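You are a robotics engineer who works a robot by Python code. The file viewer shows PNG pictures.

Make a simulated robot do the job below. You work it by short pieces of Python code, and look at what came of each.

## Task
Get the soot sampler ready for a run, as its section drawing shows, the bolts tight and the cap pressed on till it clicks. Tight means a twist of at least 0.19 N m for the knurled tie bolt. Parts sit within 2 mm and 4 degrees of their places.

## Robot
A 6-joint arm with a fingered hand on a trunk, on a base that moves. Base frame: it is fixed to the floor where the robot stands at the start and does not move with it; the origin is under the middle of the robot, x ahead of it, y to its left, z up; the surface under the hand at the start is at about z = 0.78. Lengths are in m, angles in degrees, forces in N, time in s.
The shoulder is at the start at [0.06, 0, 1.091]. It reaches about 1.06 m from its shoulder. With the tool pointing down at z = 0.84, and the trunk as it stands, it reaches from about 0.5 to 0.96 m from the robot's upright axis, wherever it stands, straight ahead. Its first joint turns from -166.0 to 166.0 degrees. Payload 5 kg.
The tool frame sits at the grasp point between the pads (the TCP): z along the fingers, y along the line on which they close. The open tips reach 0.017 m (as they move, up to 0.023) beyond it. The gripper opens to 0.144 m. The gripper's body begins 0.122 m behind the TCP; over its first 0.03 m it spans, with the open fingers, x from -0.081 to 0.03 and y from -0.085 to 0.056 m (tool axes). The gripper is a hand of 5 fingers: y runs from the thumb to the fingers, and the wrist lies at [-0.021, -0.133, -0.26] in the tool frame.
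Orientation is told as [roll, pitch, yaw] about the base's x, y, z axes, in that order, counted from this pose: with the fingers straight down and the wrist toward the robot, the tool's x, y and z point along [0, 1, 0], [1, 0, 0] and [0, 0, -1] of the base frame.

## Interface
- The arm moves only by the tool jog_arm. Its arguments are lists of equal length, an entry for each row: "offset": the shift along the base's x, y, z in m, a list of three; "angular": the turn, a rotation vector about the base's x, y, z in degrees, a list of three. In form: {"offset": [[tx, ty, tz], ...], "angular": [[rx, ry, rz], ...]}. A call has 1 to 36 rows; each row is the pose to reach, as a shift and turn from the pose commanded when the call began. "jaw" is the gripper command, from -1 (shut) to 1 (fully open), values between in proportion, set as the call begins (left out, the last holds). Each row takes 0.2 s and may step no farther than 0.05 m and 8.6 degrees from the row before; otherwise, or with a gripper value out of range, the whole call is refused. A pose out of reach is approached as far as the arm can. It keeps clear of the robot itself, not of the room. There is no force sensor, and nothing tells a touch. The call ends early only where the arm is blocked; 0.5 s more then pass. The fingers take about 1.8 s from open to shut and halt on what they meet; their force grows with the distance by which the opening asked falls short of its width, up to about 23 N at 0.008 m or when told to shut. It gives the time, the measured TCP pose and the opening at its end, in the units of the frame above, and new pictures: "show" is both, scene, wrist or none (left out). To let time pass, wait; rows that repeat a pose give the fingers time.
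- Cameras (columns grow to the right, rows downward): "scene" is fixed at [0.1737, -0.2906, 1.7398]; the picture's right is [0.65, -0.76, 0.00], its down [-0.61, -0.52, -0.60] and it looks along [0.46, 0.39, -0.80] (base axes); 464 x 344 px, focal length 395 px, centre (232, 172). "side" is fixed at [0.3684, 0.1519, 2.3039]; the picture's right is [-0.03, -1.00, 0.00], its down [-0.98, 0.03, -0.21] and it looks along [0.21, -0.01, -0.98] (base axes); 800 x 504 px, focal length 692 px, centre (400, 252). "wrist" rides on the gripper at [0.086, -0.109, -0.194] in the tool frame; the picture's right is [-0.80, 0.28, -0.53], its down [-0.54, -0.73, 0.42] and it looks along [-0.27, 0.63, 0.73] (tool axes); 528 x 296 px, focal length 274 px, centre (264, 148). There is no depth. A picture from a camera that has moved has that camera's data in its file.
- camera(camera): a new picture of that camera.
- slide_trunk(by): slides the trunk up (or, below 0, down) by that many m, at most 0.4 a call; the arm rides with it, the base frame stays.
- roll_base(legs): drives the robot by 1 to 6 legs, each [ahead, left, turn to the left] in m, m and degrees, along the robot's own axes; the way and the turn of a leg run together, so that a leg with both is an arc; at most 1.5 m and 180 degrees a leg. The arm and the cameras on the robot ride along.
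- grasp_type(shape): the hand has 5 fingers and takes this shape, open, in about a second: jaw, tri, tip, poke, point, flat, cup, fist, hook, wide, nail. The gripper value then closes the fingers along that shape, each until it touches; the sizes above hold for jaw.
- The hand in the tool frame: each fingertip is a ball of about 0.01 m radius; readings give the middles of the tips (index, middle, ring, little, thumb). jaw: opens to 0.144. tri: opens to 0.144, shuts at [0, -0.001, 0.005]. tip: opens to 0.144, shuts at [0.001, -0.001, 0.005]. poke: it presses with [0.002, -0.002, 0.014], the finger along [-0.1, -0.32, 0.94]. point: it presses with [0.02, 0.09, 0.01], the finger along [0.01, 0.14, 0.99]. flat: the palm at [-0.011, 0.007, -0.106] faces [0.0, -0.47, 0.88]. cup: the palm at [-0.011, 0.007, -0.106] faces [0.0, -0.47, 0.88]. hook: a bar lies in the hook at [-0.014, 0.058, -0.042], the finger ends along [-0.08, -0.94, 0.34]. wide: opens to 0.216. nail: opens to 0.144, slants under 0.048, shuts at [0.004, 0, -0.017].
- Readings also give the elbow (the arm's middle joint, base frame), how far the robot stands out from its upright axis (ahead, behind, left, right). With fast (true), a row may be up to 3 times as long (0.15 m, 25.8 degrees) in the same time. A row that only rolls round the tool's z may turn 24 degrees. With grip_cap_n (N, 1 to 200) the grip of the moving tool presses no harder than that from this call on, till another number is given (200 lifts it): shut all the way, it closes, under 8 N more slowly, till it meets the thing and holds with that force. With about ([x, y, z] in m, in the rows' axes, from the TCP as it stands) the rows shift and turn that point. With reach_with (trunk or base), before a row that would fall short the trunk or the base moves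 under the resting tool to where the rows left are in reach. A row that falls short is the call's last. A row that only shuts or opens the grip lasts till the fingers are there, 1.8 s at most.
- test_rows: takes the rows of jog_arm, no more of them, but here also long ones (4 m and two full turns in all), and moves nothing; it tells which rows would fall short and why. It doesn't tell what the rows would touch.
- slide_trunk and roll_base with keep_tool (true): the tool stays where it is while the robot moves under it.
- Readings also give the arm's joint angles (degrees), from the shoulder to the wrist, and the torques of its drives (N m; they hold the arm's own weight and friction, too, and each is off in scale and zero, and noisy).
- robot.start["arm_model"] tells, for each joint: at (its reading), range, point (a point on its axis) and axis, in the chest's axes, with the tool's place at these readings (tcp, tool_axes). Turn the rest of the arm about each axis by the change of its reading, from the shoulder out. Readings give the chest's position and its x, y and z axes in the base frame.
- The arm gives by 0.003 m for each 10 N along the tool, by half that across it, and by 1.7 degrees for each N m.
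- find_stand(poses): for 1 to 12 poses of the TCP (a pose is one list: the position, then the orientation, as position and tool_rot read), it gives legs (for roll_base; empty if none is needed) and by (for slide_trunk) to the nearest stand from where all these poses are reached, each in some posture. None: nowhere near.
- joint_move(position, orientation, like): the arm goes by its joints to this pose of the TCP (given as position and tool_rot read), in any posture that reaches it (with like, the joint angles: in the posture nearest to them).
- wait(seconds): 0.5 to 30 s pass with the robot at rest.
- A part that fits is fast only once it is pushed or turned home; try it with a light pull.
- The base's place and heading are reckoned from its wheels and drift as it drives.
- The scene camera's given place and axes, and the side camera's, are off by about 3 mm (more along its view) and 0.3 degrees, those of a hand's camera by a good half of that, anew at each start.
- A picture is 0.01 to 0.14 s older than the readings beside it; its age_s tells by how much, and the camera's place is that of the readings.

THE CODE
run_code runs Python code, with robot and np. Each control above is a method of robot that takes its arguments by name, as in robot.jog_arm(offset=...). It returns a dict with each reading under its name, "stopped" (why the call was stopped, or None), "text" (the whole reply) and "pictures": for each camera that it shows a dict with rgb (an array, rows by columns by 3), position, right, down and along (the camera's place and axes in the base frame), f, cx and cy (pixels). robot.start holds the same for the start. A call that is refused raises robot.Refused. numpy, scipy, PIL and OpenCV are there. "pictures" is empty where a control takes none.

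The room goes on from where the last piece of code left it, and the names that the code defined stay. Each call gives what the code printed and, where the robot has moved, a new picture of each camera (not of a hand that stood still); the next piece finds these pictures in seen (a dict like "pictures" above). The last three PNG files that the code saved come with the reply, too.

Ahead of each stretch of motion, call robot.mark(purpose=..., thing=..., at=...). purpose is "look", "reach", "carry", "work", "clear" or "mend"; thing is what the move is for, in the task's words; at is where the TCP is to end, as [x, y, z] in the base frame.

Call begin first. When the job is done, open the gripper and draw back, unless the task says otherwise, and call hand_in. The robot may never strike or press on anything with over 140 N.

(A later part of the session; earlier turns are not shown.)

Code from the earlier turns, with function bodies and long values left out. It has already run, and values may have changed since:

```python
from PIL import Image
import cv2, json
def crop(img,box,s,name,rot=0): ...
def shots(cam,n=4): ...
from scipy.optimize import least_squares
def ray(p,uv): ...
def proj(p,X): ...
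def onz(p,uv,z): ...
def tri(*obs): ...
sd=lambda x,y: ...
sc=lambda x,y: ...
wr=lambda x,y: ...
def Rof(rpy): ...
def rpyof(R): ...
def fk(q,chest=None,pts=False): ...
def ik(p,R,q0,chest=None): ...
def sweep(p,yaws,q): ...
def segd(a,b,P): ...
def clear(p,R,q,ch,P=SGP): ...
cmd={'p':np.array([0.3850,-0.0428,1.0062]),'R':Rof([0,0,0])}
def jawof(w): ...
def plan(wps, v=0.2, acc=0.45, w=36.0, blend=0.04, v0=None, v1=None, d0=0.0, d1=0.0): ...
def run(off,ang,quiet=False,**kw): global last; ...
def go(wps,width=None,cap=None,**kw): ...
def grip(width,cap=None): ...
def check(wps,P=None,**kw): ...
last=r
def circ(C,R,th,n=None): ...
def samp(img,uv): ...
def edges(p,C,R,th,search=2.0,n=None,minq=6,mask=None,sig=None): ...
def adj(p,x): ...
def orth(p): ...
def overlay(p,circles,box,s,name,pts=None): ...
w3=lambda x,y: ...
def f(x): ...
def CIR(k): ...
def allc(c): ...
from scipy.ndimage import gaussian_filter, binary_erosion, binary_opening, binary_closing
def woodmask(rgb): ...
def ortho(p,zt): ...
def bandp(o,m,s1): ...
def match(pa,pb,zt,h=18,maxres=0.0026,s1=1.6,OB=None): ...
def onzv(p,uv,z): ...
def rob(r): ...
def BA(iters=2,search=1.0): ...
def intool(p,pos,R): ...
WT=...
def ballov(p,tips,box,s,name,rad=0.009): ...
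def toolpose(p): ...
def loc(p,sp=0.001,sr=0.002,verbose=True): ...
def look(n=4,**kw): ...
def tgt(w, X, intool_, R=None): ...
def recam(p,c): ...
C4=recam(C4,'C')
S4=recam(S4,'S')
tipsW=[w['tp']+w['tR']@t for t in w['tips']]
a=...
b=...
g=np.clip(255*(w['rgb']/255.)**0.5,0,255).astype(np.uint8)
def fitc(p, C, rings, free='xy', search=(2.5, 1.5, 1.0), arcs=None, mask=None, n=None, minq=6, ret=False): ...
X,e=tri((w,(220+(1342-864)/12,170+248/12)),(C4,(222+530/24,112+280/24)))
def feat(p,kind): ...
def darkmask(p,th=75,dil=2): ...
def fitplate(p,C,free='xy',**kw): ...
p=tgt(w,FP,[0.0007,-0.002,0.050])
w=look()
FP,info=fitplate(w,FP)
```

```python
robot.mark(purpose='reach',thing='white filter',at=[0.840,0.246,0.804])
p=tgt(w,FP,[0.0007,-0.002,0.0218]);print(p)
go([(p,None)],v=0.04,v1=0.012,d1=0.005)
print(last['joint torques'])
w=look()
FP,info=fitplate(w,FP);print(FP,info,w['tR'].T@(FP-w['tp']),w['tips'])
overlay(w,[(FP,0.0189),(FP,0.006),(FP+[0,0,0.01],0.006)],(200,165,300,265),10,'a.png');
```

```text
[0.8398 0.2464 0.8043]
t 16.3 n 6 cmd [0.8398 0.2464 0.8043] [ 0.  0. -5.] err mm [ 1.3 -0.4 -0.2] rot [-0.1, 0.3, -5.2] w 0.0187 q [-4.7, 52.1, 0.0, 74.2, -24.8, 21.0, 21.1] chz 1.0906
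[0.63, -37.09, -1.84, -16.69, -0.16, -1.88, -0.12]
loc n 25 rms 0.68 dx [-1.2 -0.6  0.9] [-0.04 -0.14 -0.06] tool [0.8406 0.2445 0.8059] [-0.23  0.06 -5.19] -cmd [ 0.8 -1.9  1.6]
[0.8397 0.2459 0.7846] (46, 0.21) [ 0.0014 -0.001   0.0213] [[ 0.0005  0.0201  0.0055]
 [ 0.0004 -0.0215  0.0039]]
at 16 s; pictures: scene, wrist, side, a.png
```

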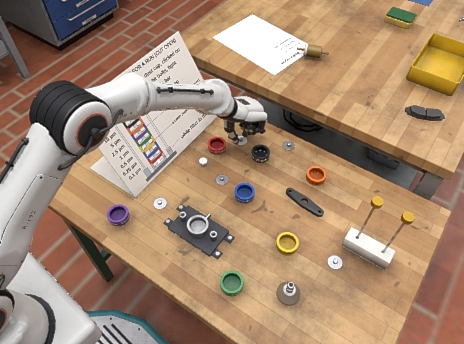

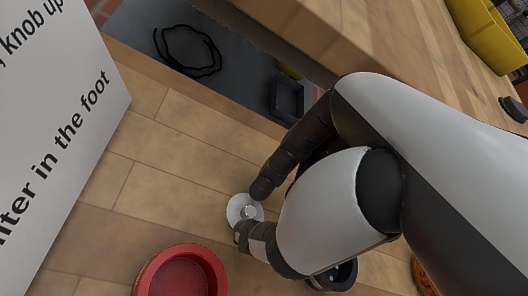

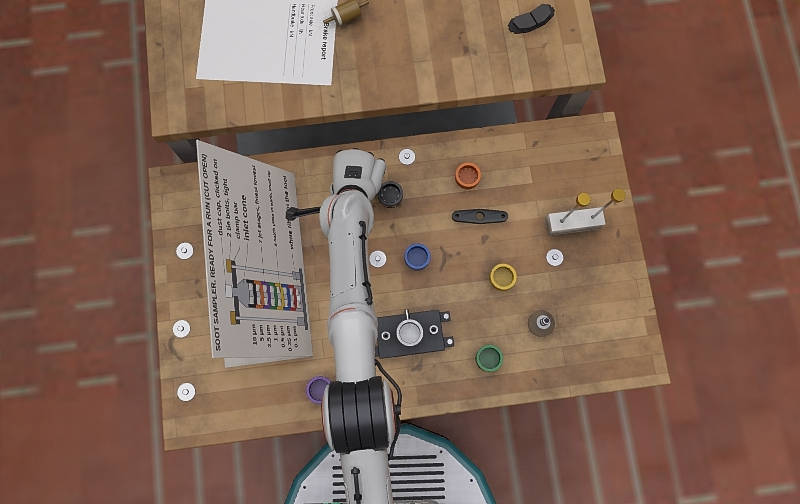

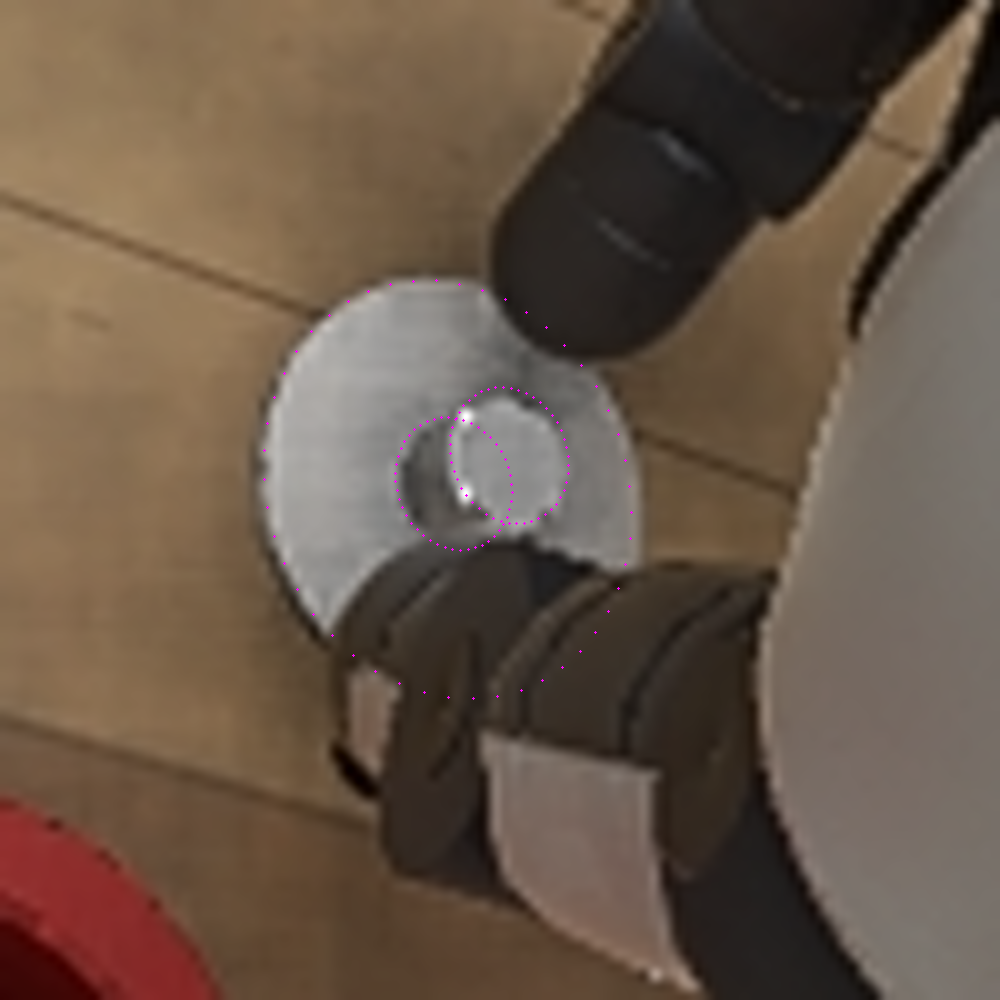

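```python
def fitplate(p,C,free='xy',R=0.0194,**kw):
    return fitc(feat(p,'plate'),C,[(0,R)],free=free,search=(4,2,1.2),ret=True,mask=darkmask(p,62),minq=12,**kw)
grip(0,cap=4)
w=look()
FP,info=fitplate(w,FP);print(FP,info,w['tR'].T@(FP-w['tp']),w['tips'])
overlay(w,[(FP,0.0194),(FP,0.006),(FP+[0,0,0.01],0.006)],(200,165,300,265),10,'a.png');
```

```text
t 17.8 n 1 cmd [0.8398 0.2464 0.8043] [ 0.  0. -5.] err mm [1.6 0.4 1.8] rot [-0.1, 0.2, -5.2] w 0.0 q [-4.7, 52.0, 0.0, 74.2, -24.8, 21.0, 21.1] chz 1.0907
tips [0.0031, 0.0051, 0.0058] [0.0006, -0.0121, 0.0043]
loc n 30 rms 0.65 dx [-1.  -0.8  0.4] [-0.   -0.09  0.  ] tool [0.8408 0.2446 0.8075] [-0.23 -0.06 -5.2 ] -cmd [ 1.  -1.8  3.2]
[0.8363 0.2452 0.7846] (44, 0.07) [ 0.0002 -0.0046  0.0229] [[ 0.0031  0.0051  0.0058]
 [ 0.0006 -0.0121  0.0043]]
at 18 s; pictures: scene, wrist, side, a.png
```

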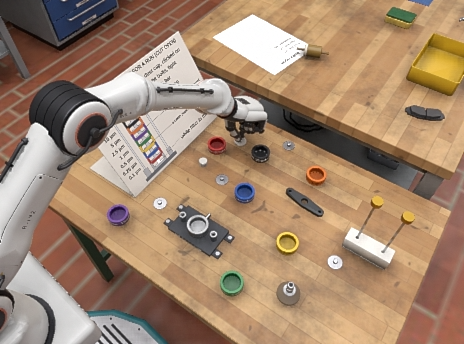

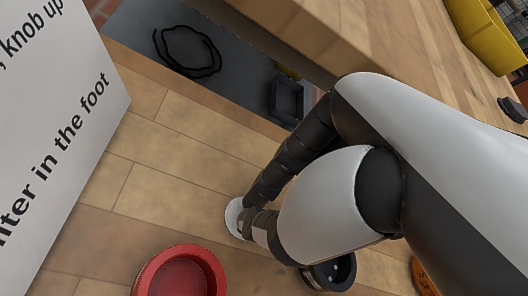

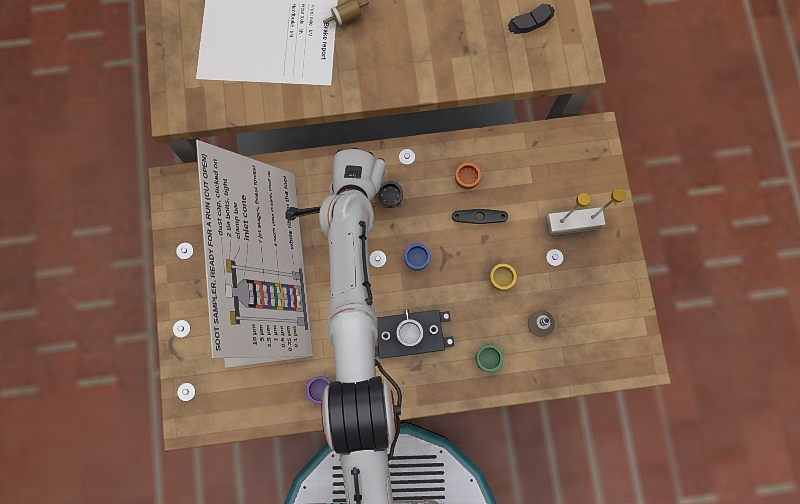

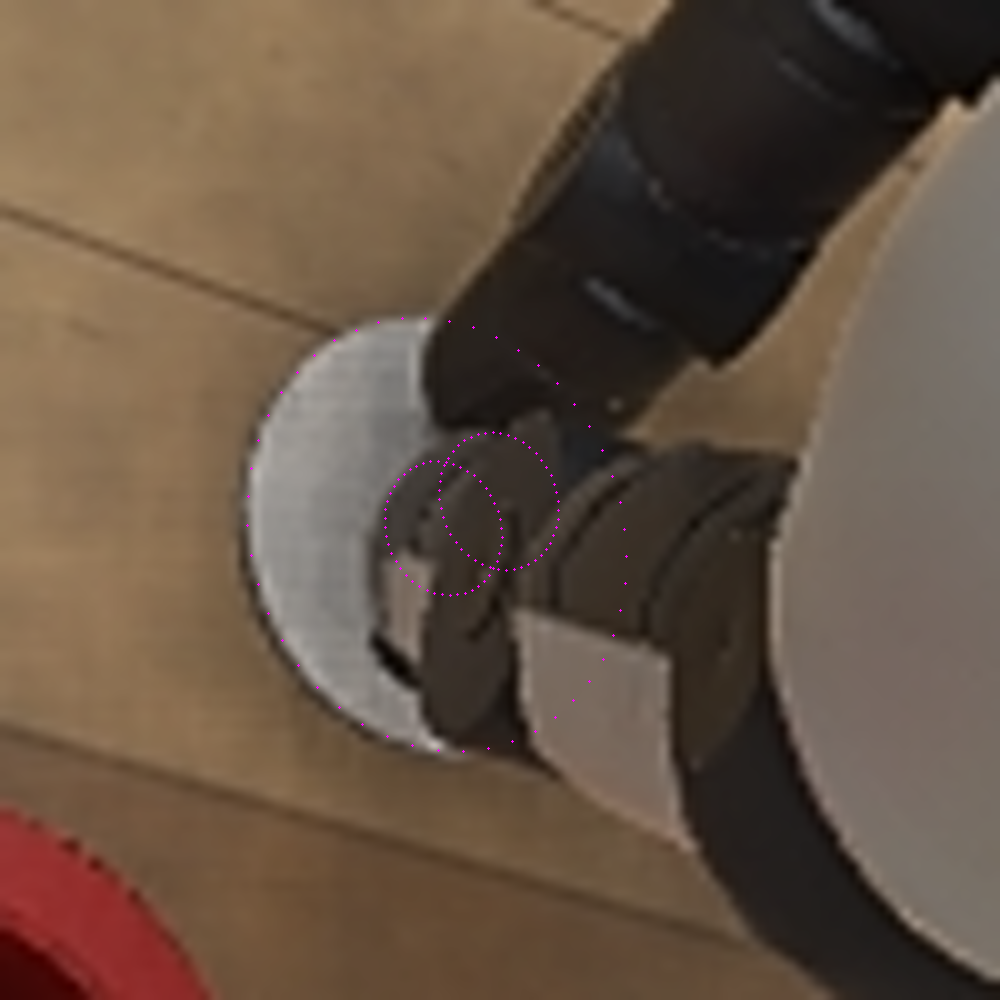

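```python
print(last['joint torques'])
go([(cmd['p']+[0,0,0.012],None)],v=0.03)
print(last['joint torques'])
w=look()
F2,info=fitplate(w,FP);print(F2,info,w['tR'].T@(F2-w['tp']),w['tips'])
a=overlay(w,[(FP,0.0194)],(200,165,300,265),9,None)
C4=recam(shots('scene',4),'C')
b=overlay(C4,[(FP,0.0194)],(220,112,265,157),20,None)
Image.fromarray(np.hstack([a,b])).save('a.png')
```

```text
[0.47, -34.58, -1.9, -15.76, -0.13, -1.5, -0.17]
t 18.9 n 3 cmd [0.8398 0.2464 0.8163] [ 0.  0. -5.] err mm [0.9 0.2 0.3] rot [-0.1, 0.2, -5.2] w 0.0 q [-4.7, 50.9, 0.0, 74.5, -24.2, 22.1, 20.0] chz 1.0906
[0.55, -36.13, -1.71, -17.03, 0.0, -1.73, -0.17]
loc n 32 rms 0.71 dx [-1.1 -0.2  0.8] [-0.07 -0.16 -0.06] tool [0.8404 0.2449 0.8184] [-0.23  0.02 -5.23] -cmd [ 0.6 -1.5  2.1]
[0.8354 0.2454 0.7846] (54, 0.09) [ 0.0002 -0.0051  0.0338] [[ 0.0024  0.0059  0.006 ]
 [ 0.0006 -0.0121  0.0043]]
at 19 s; pictures: scene, wrist, side, a.png
```

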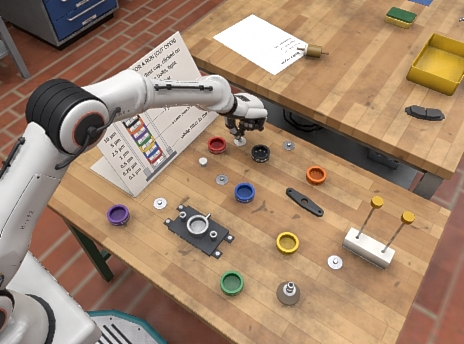

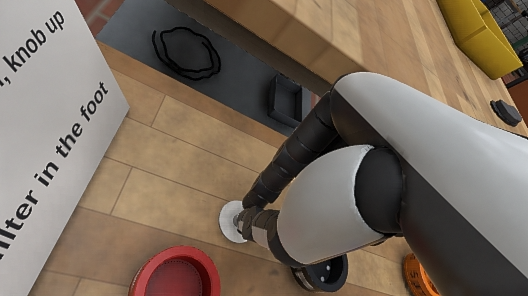

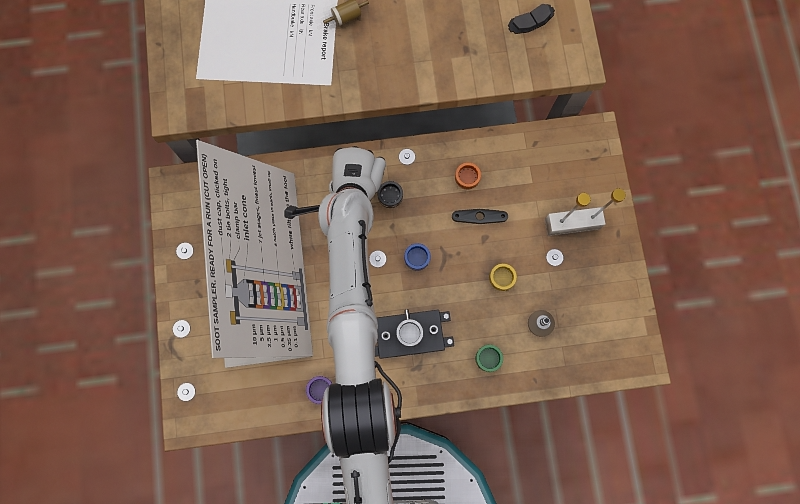

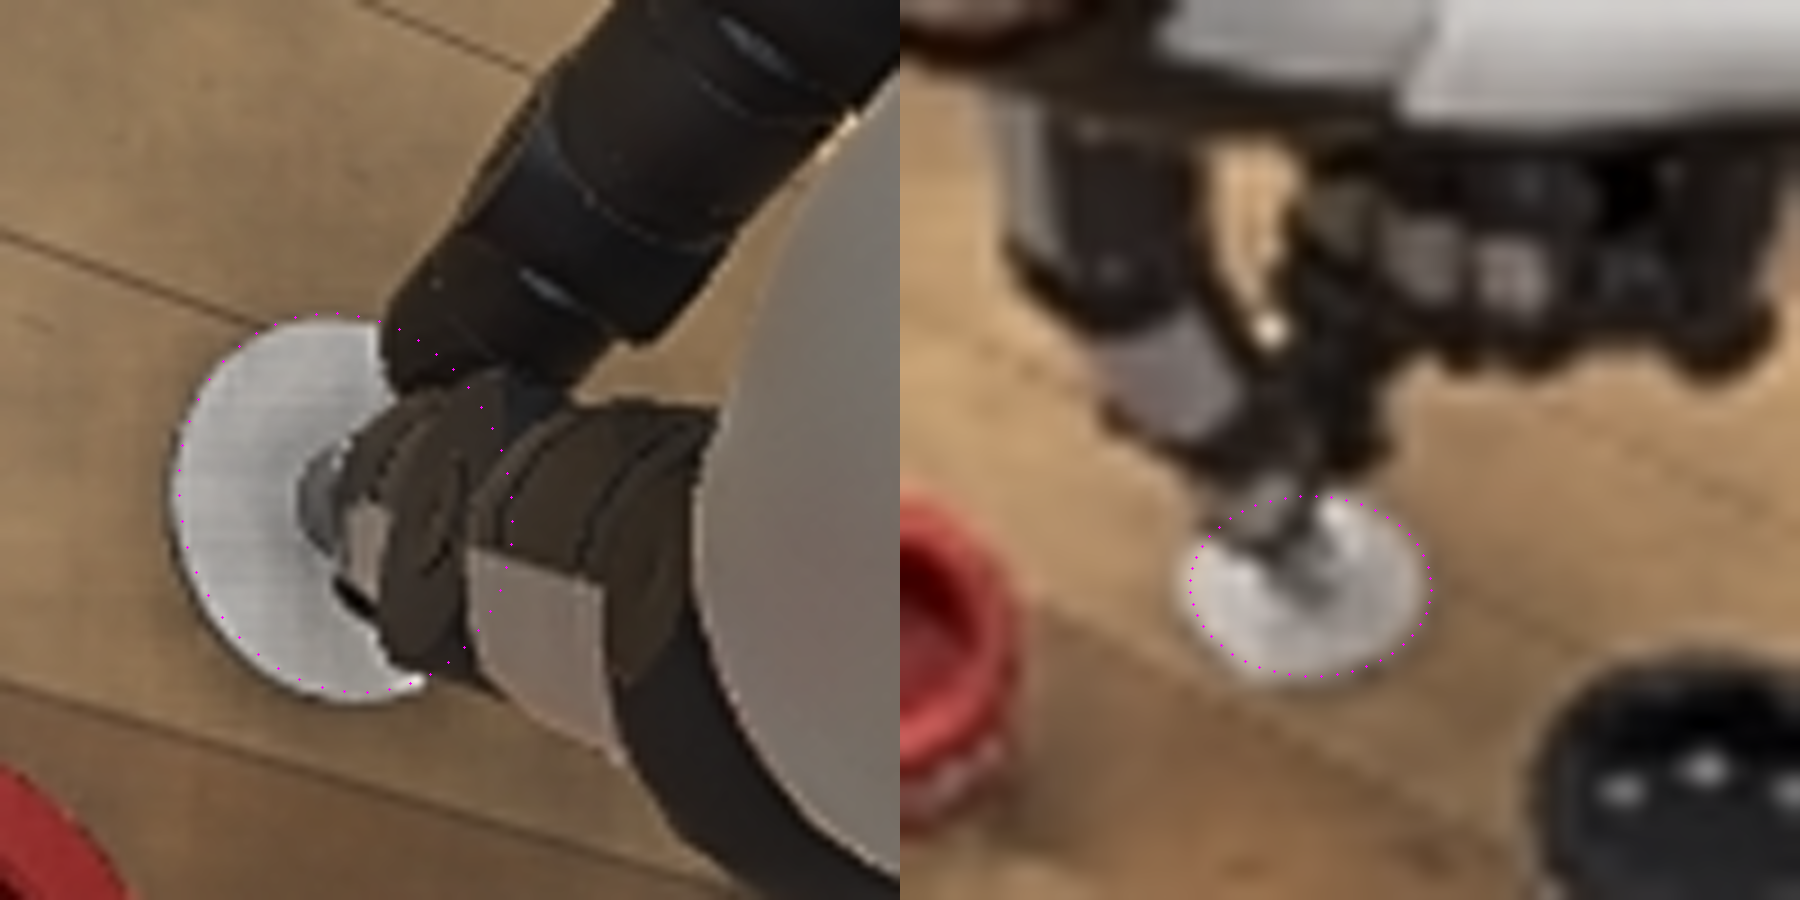

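```python
FP=F2
robot.mark(purpose='mend',thing='white filter',at=[0.836,0.245,0.81])
go([([0.8362,0.2440,0.845],None)],v=0.08)
last=robot.grasp_type(shape='nail');print(last['fingertips'],last['grip_width'])
w=look()
crop(w['rgb'],(150,100,350,296),5,'b.png')
go([(cmd['p']+[0,0,-0.012],None)],v=0.012,width=0.022,cap=5)
print(last['fingertips'],last['grip_width'])
w=look()
FP,info=fitplate(w,FP);print(FP,info,w['tR'].T@(FP-w['tp']),w['tips'])
a=overlay(w,[(FP,0.0194)]+[(w['tp']+w['tR']@t,0.0105,w['tp']+w['tR']@t-w['position']) for t in w['tips']],(210,150,310,250),9,None)
C4=recam(shots('scene',4),'C')
b=overlay(C4,[(FP,0.0194)]+[(w['tp']+w['tR']@t,0.0105,w['tp']+w['tR']@t-C4['position']) for t in w['tips']],(218,103,263,148),20,None)
Image.fromarray(np.hstack([a,b])).save('a.png')
```

```text
t 20.0 n 3 cmd [0.8362 0.244  0.845 ] [ 0.  0. -5.] err mm [ 0.5 -0.3  0.5] rot [-0.1, 0.2, -5.2] w 0.0 q [-4.5, 47.8, 0.0, 75.5, -22.8, 24.2, 17.3] chz 1.0906
[[-0.0005, 0.0794, 0.0039], [-0.0113, -0.0056, -0.0678], [-0.0348, -0.0097, -0.0807], [-0.052, -0.0111, -0.0901], [0.0007, -0.0789, 0.0049]] 0.1296
loc n 35 rms 0.83 dx [-1.3 -1.7  0.4] [-0.   -0.1  -0.01] tool [0.8371 0.2426 0.8458] [-0.21 -0.06 -5.17] -cmd [ 0.9 -1.4  0.8]
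t 25.3 n 6 cmd [0.8362 0.244  0.833 ] [ 0.  0. -5.] err mm [ 0.  -0.4 -0.1] rot [-0.1, 0.2, -5.2] w 0.0415 q [-4.5, 48.7, 0.0, 75.7, -23.4, 23.0, 18.5] chz 1.0907
[[0.0032, 0.0251, -0.0156], [-0.012, -0.0058, -0.0665], [-0.0352, -0.0097, -0.0789], [-0.0514, -0.0114, -0.0884], [0.0012, -0.0355, -0.0135]] 0.0415
loc n 21 rms 0.76 dx [-0.  -1.5  0.7] [-0.11 -0.16  0.01] tool [0.8365 0.2428 0.8354] [-0.24 -0.03 -5.21] -cmd [ 0.3 -1.2  2.4]
[0.8354 0.2454 0.7846] (76, 0.07) [ 0.0027 -0.0014  0.0508] [[ 0.0032  0.0251 -0.0156]
 [ 0.0012 -0.0355 -0.0135]]
at 26 s; pictures: scene, wrist, side, b.png, a.png
```

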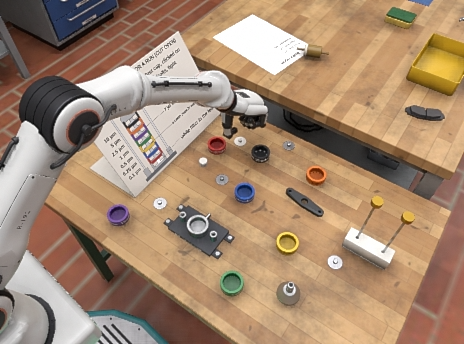

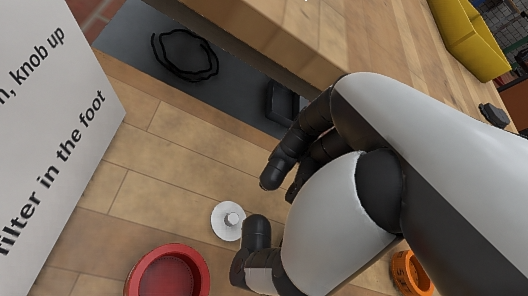

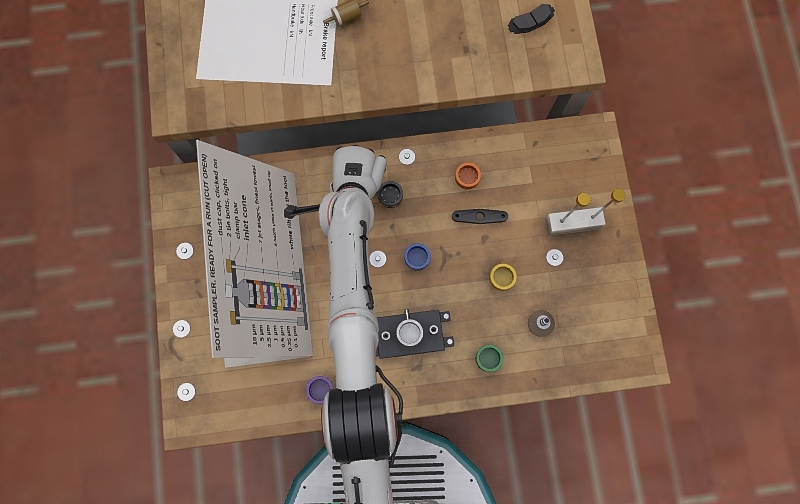

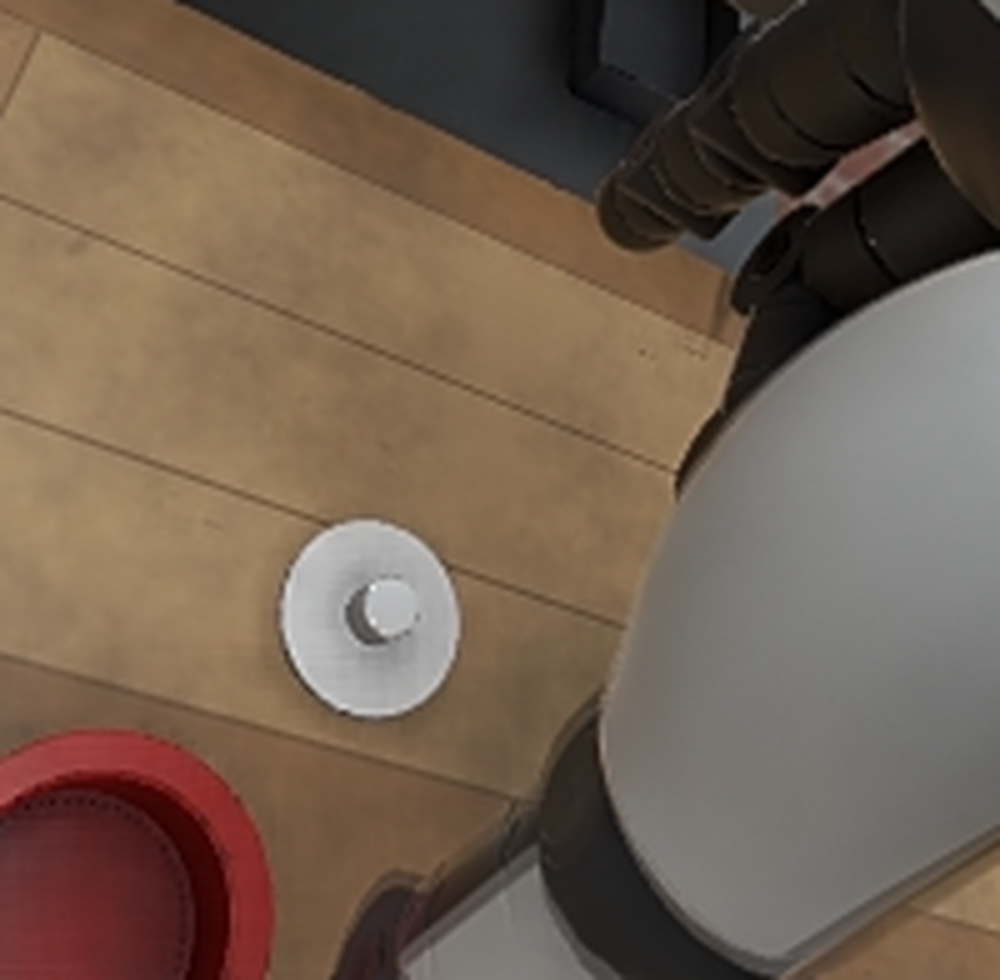

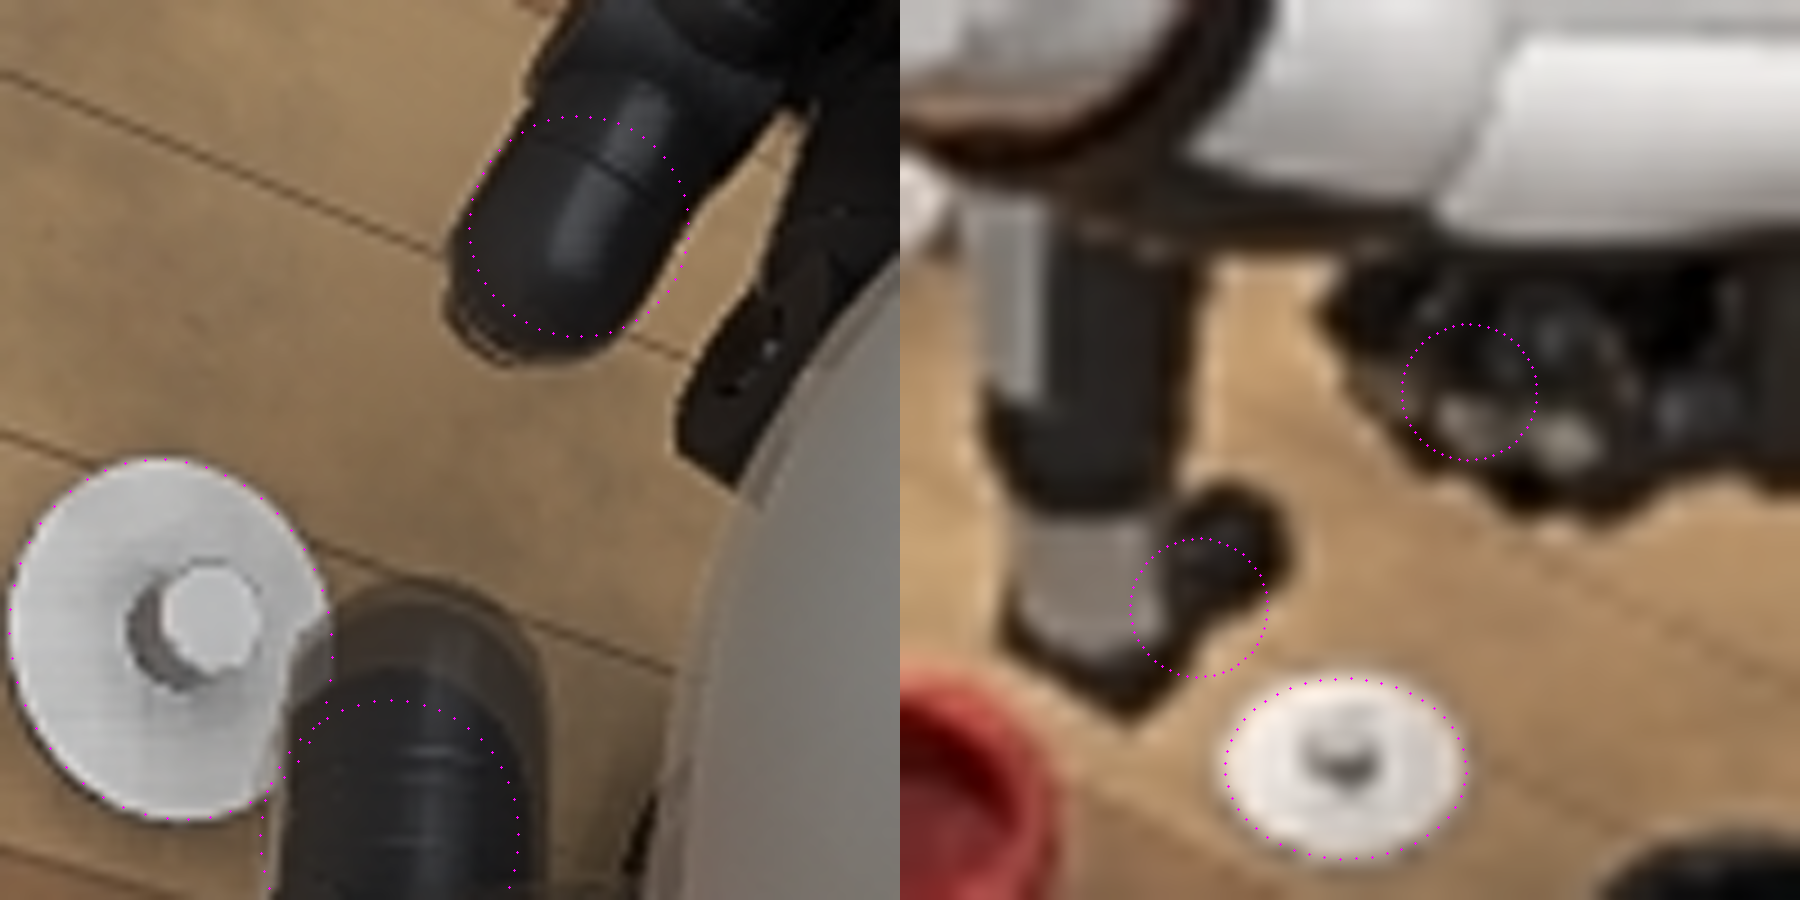

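```python
rr=robot.camera(camera='wrist');print(rr['text'])
def gam(a,g=0.55): return np.clip(255*(a/255.)**g,0,255).astype(np.uint8)
if 'fingertips' in rr: last=rr
w=look()
C4=recam(shots('scene',4),'C')
def balls(w,cam): return [(w['tp']+w['tR']@t,0.0105,w['tp']+w['tR']@t-cam['position']) for t in w['tips']]
wg=dict(w);wg['rgb']=gam(w['rgb']);cg=dict(C4);cg['rgb']=gam(C4['rgb'])
a=overlay(wg,[(FP,0.0194)]+balls(w,w),(190,146,340,296),6,None)
b=overlay(cg,[(FP,0.0194)]+balls(w,C4),(218,103,263,148),20,None)
Image.fromarray(np.hstack([a,b])).save('a.png')
```

```text
taken
loc n 23 rms 0.74 dx [ 0.1 -1.5  0.8] [-0.14 -0.13  0.02] tool [0.8366 0.2427 0.8356] [-0.28 -0.01 -5.19] -cmd [ 0.4 -1.3  2.6]
at 26 s; pictures: a.png
```

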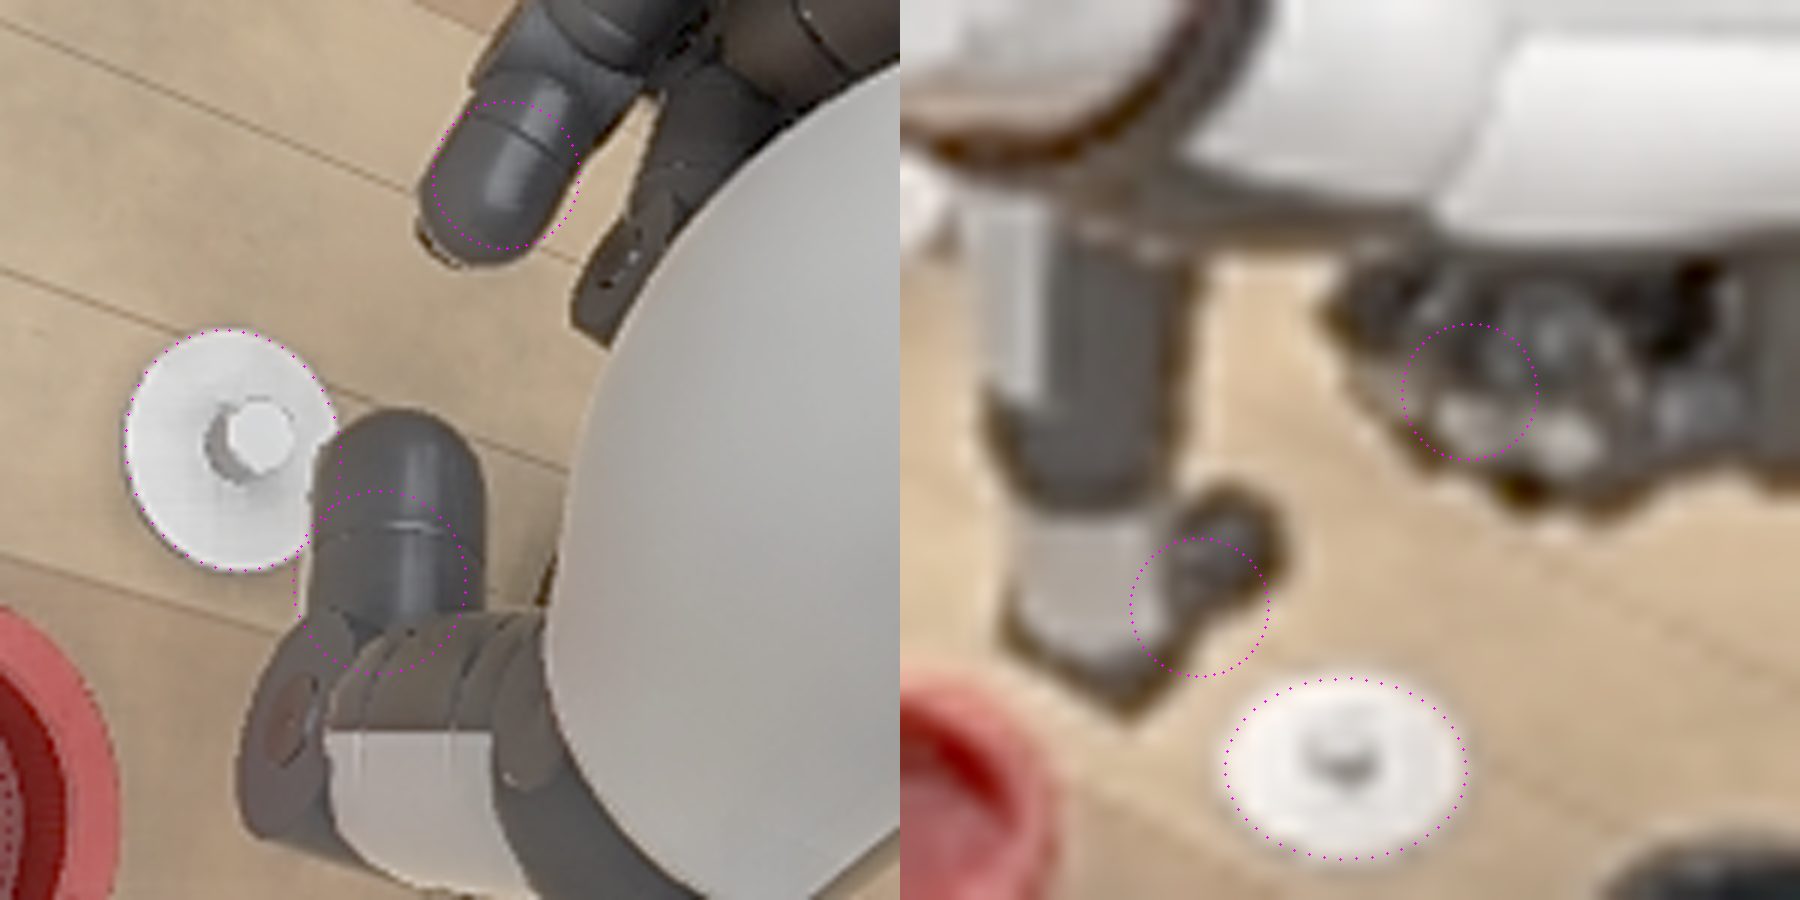

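```python
T2=lambda w,X:w['tR'].T@(X-w['tp'])
X,e=tri((w,(190+401/6,146+492/6)),(C4,(234.4,130.25)));print('thumb end ball',T2(w,X),e)
X,e=tri((w,(190+285/6,146+790/6)),(C4,(218+(1110-900)/20,103+650/20)));print('thumb knuckle',T2(w,X),e)
def tray(uv,x):  # point in tool frame on the wrist ray with given tool x
    d=ray(WT,uv);return WT['position']+d*(x-WT['position'][0])/d[0]
for x in (0.001,0.003,0.005):
    print(x,'index nail',tray((190+437/6,146+250/6),x),'index end ball',tray((190+487/6,146+200/6),x),'thumb end ball',tray((190+401/6,146+492/6),x))
print('thumb nail corner',[tray((190+320/6,146+447/6),x) for x in(0.006,0.008,0.01)])
crop(gam(w['rgb'],0.5),(230,165,300,255),12,'a.png')
```

```text
thumb end ball [ 0.0044 -0.0263 -0.0181] [array([-0.01,  0.02]), array([ 0., -0.])]
thumb knuckle [ 0.0032 -0.0578 -0.0156] [array([ 4.83, -5.52]), array([-1.26,  0.83])]
0.001 index nail [0.001  0.0209 0.0042] index end ball [ 0.001   0.0255 -0.0073] thumb end ball [ 0.001  -0.0229 -0.0108]
0.003 index nail [ 0.003   0.0179 -0.0005] index end ball [ 0.003   0.0223 -0.0117] thumb end ball [ 0.003  -0.0249 -0.0151]
0.005 index nail [ 0.005   0.0148 -0.0051] index end ball [ 0.005   0.0192 -0.0161] thumb end ball [ 0.005  -0.0269 -0.0194]
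thumb nail corner [array([ 0.006 , -0.0141,  0.0084]), array([ 0.008 , -0.0164,  0.0034]), array([ 0.01  , -0.0188, -0.0017])]
at 26 s; pictures: a.png
```

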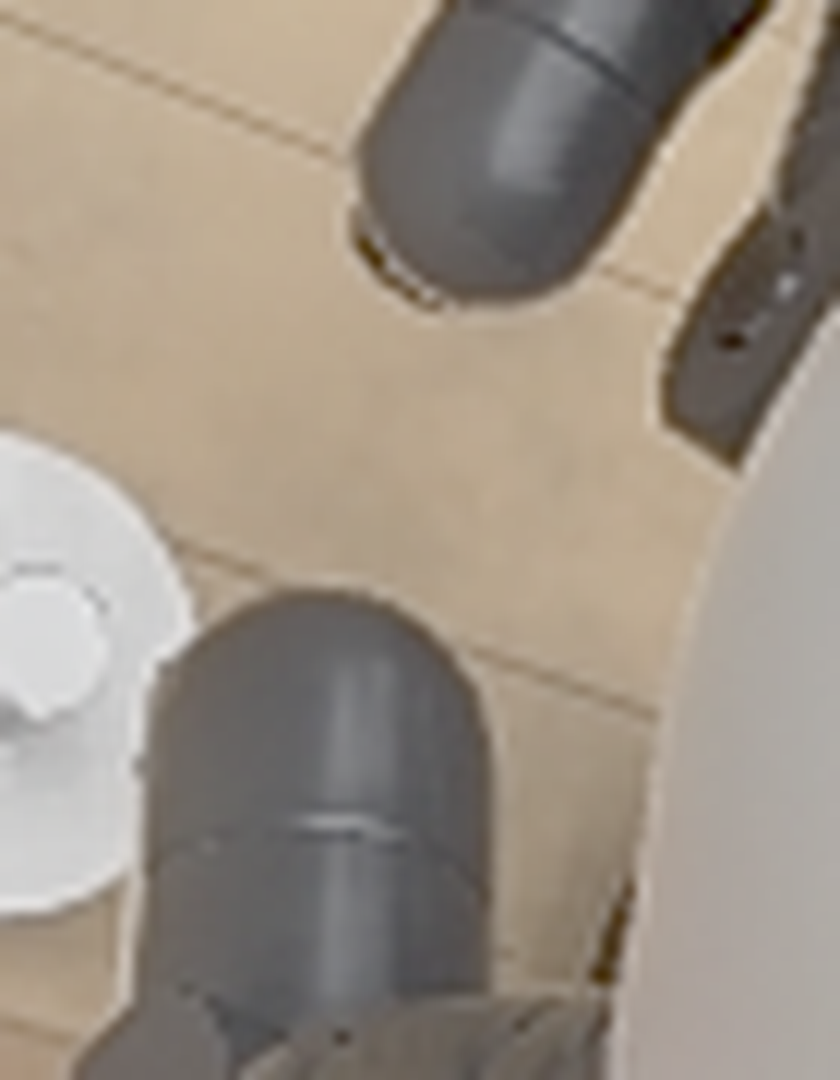

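```python
robot.mark(purpose='reach',thing='white filter',at=[0.836,0.245,0.786])
R=Rof([0,0,22])@cmd['R'].T@w['tR']
p=tgt(w,FP,[0.003,-0.001,0.014],R);print(p)
wp=[(p+[0,0,0.02],22),(p,22)]
check(wp,v=0.08,blend=0.01)
go(wp,v=0.08,blend=0.01,v1=0.02,d1=0.006)
print(last['fingertips'],last['joint torques'])
w=look()
FP,info=fitplate(w,FP);print(FP,info,T2(w,FP))
C4=recam(shots('scene',4),'C')
def view(w,circles,wb=(200,150,320,270),X=None,name='a.png',C=None):
    wg=dict(w);wg['rgb']=gam(w['rgb'],0.7)
    a=overlay(wg,circles,wb,900/(wb[3]-wb[1]),None)
    if X is not None:
        C=recam(shots('scene',3),'C');C['rgb']=gam(C['rgb'],0.8);u=proj(C,X).astype(int)
        b=overlay(C,circles,(u[0]-22,u[1]-28,u[0]+23,u[1]+17),20,None);a=np.hstack([a,b])
    Image.fromarray(a).save(name)
view(w,[(FP,0.0194)],X=FP)
```

```text
[0.8371 0.2443 0.7961]
rows 6 qmin [ -4.  49.   0.  71. -15.  21. -58.] qmax [ 1. 55.  0. 76. 28. 28.  8.] maxstep [ 1.  2.  0.  2. 16.  4. 21.] clear [0.169 0.119 0.075]
every row is in reach
fingertips at the last pose, as now bent (base frame): [[0.856, 0.255, 0.811], [0.836, 0.231, 0.863], [0.841, 0.208, 0.875], [0.846, 0.193, 0.884], [0.813, 0.238, 0.814]]
t 27.5 n 7 cmd [0.8371 0.2443 0.7961] [ 0.  0. 22.] err mm [ 0.2 -0.8 -0.6] rot [0.0, 0.2, 22.0] w 0.0218 q [0.7, 55.0, 0.0, 70.1, 27.4, 27.9, -57.7] chz 1.0906
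[[0.0039, 0.0212, -0.0159], [-0.0127, -0.0061, -0.0666], [-0.0349, -0.0108, -0.0786], [-0.051, -0.0118, -0.0863], [0.0035, -0.0223, -0.0181]] [0.72, -37.88, -1.82, -16.93, 1.0, -1.07, -0.18]
loc n 22 rms 0.64 dx [-0.6  0.2 -0. ] [-0.08 -0.13 -0.06] tool [0.8383 0.2441 0.7982] [-0.21  0.07 21.97] -cmd [ 1.3 -0.2  2.1]
[0.8356 0.2457 0.7846] (63, 0.08) [ 0.0026 -0.0019  0.0136]
at 28 s; pictures: scene, wrist, side, a.png
```

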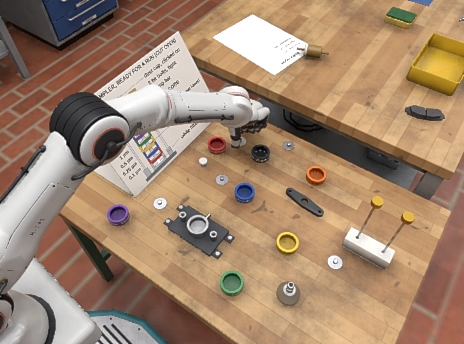

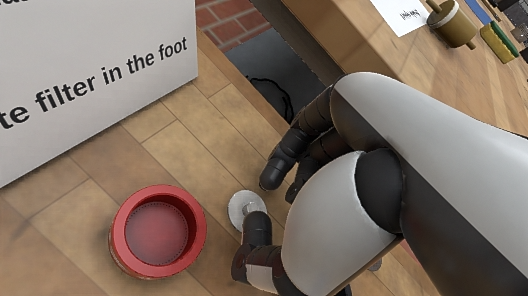

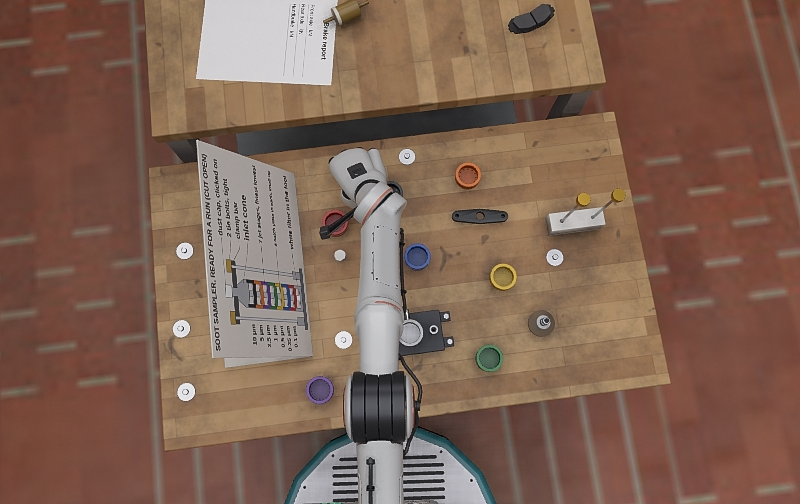

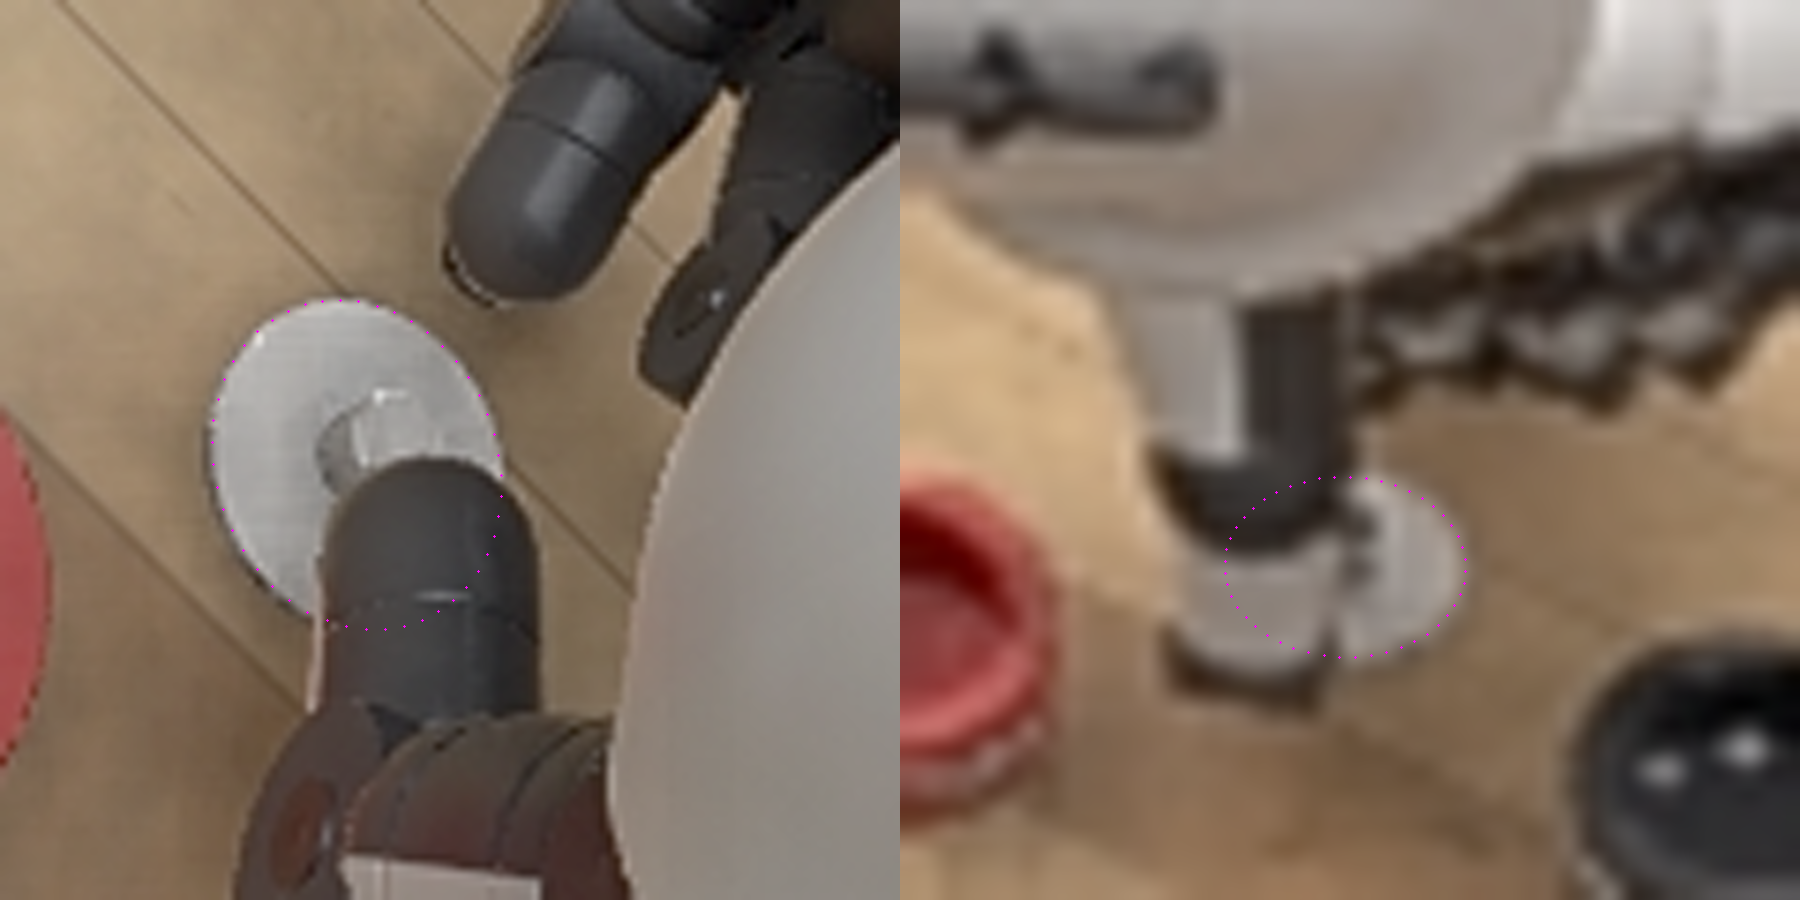

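```python
for x in (0.013,0.015,0.017): print(x,tray((240,258.7),x))
crop(gam(w['rgb'],0.45),(215,130,325,296),7,'a.png')
for x in (0.003,0.004,0.005): print(x,'index nail',tray((200+468/7.5,150+285/7.5),x),'thumb end ball',tray((200+432/7.5,150+560/7.5),x))
```

```text
0.013 [ 0.013  -0.0544 -0.027 ]
0.015 [ 0.015  -0.0559 -0.0315]
0.017 [ 0.017  -0.0574 -0.0361]
0.003 index nail [0.003  0.0178 0.0002] thumb end ball [ 0.003  -0.022  -0.0145]
0.004 index nail [ 0.004   0.0162 -0.0022] thumb end ball [ 0.004  -0.023  -0.0167]
0.005 index nail [ 0.005   0.0147 -0.0045] thumb end ball [ 0.005  -0.024  -0.0188]
at 28 s; pictures: a.png
```

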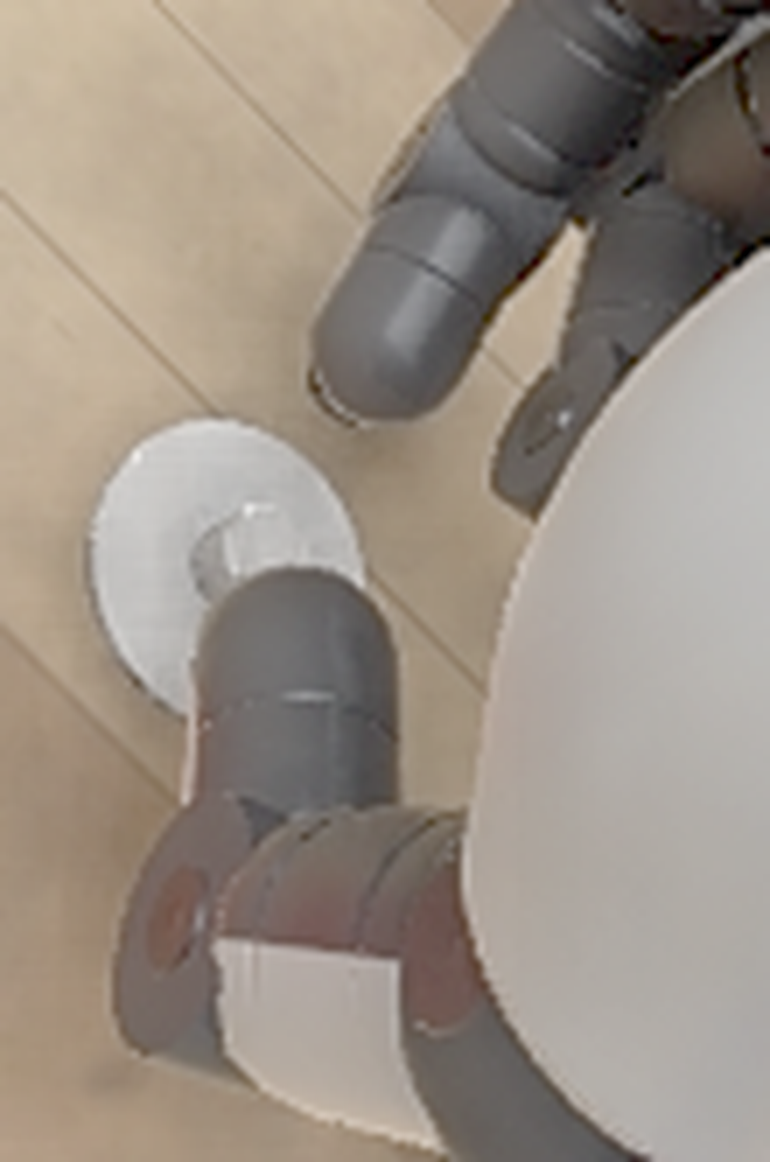

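```python
p=tgt(w,FP,[0.0035,-0.0015,-0.001]);print(p)
go([(p,None)],v=0.02,v1=0.008,d1=0.004,width=0.017)
print(last['fingertips'],last['joint torques'])
w=look()
FP,info=fitplate(w,FP);print(FP,info,T2(w,FP))
view(w,[(FP,0.0194)],X=FP)
```

```text
[0.8371 0.2433 0.7815]
t 29.1 n 6 cmd [0.8371 0.2433 0.7815] [ 0.  0. 22.] err mm [1.  0.5 0.3] rot [-0.1, 0.1, 21.9] w 0.0173 q [0.8, 56.4, 0.0, 69.8, 29.3, 26.8, -59.1] chz 1.0907
[[0.0047, 0.0187, -0.0155], [-0.0128, -0.0044, -0.0668], [-0.0341, -0.0102, -0.0792], [-0.0522, -0.0109, -0.088], [0.0033, -0.0202, -0.0168]] [0.91, -37.17, -1.62, -16.7, 0.86, -0.81, -0.16]
loc n 23 rms 0.64 dx [ 0.2 -0.  -0.4] [-0.03 -0.2  -0.02] tool [0.8387 0.2433 0.7839] [-0.19 -0.02 21.93] -cmd [1.6 0.  2.4]
[0.8356 0.2456 0.7846] (47, 0.07) [ 0.0033 -0.002  -0.0007]
at 29 s; pictures: scene, wrist, side, a.png
```

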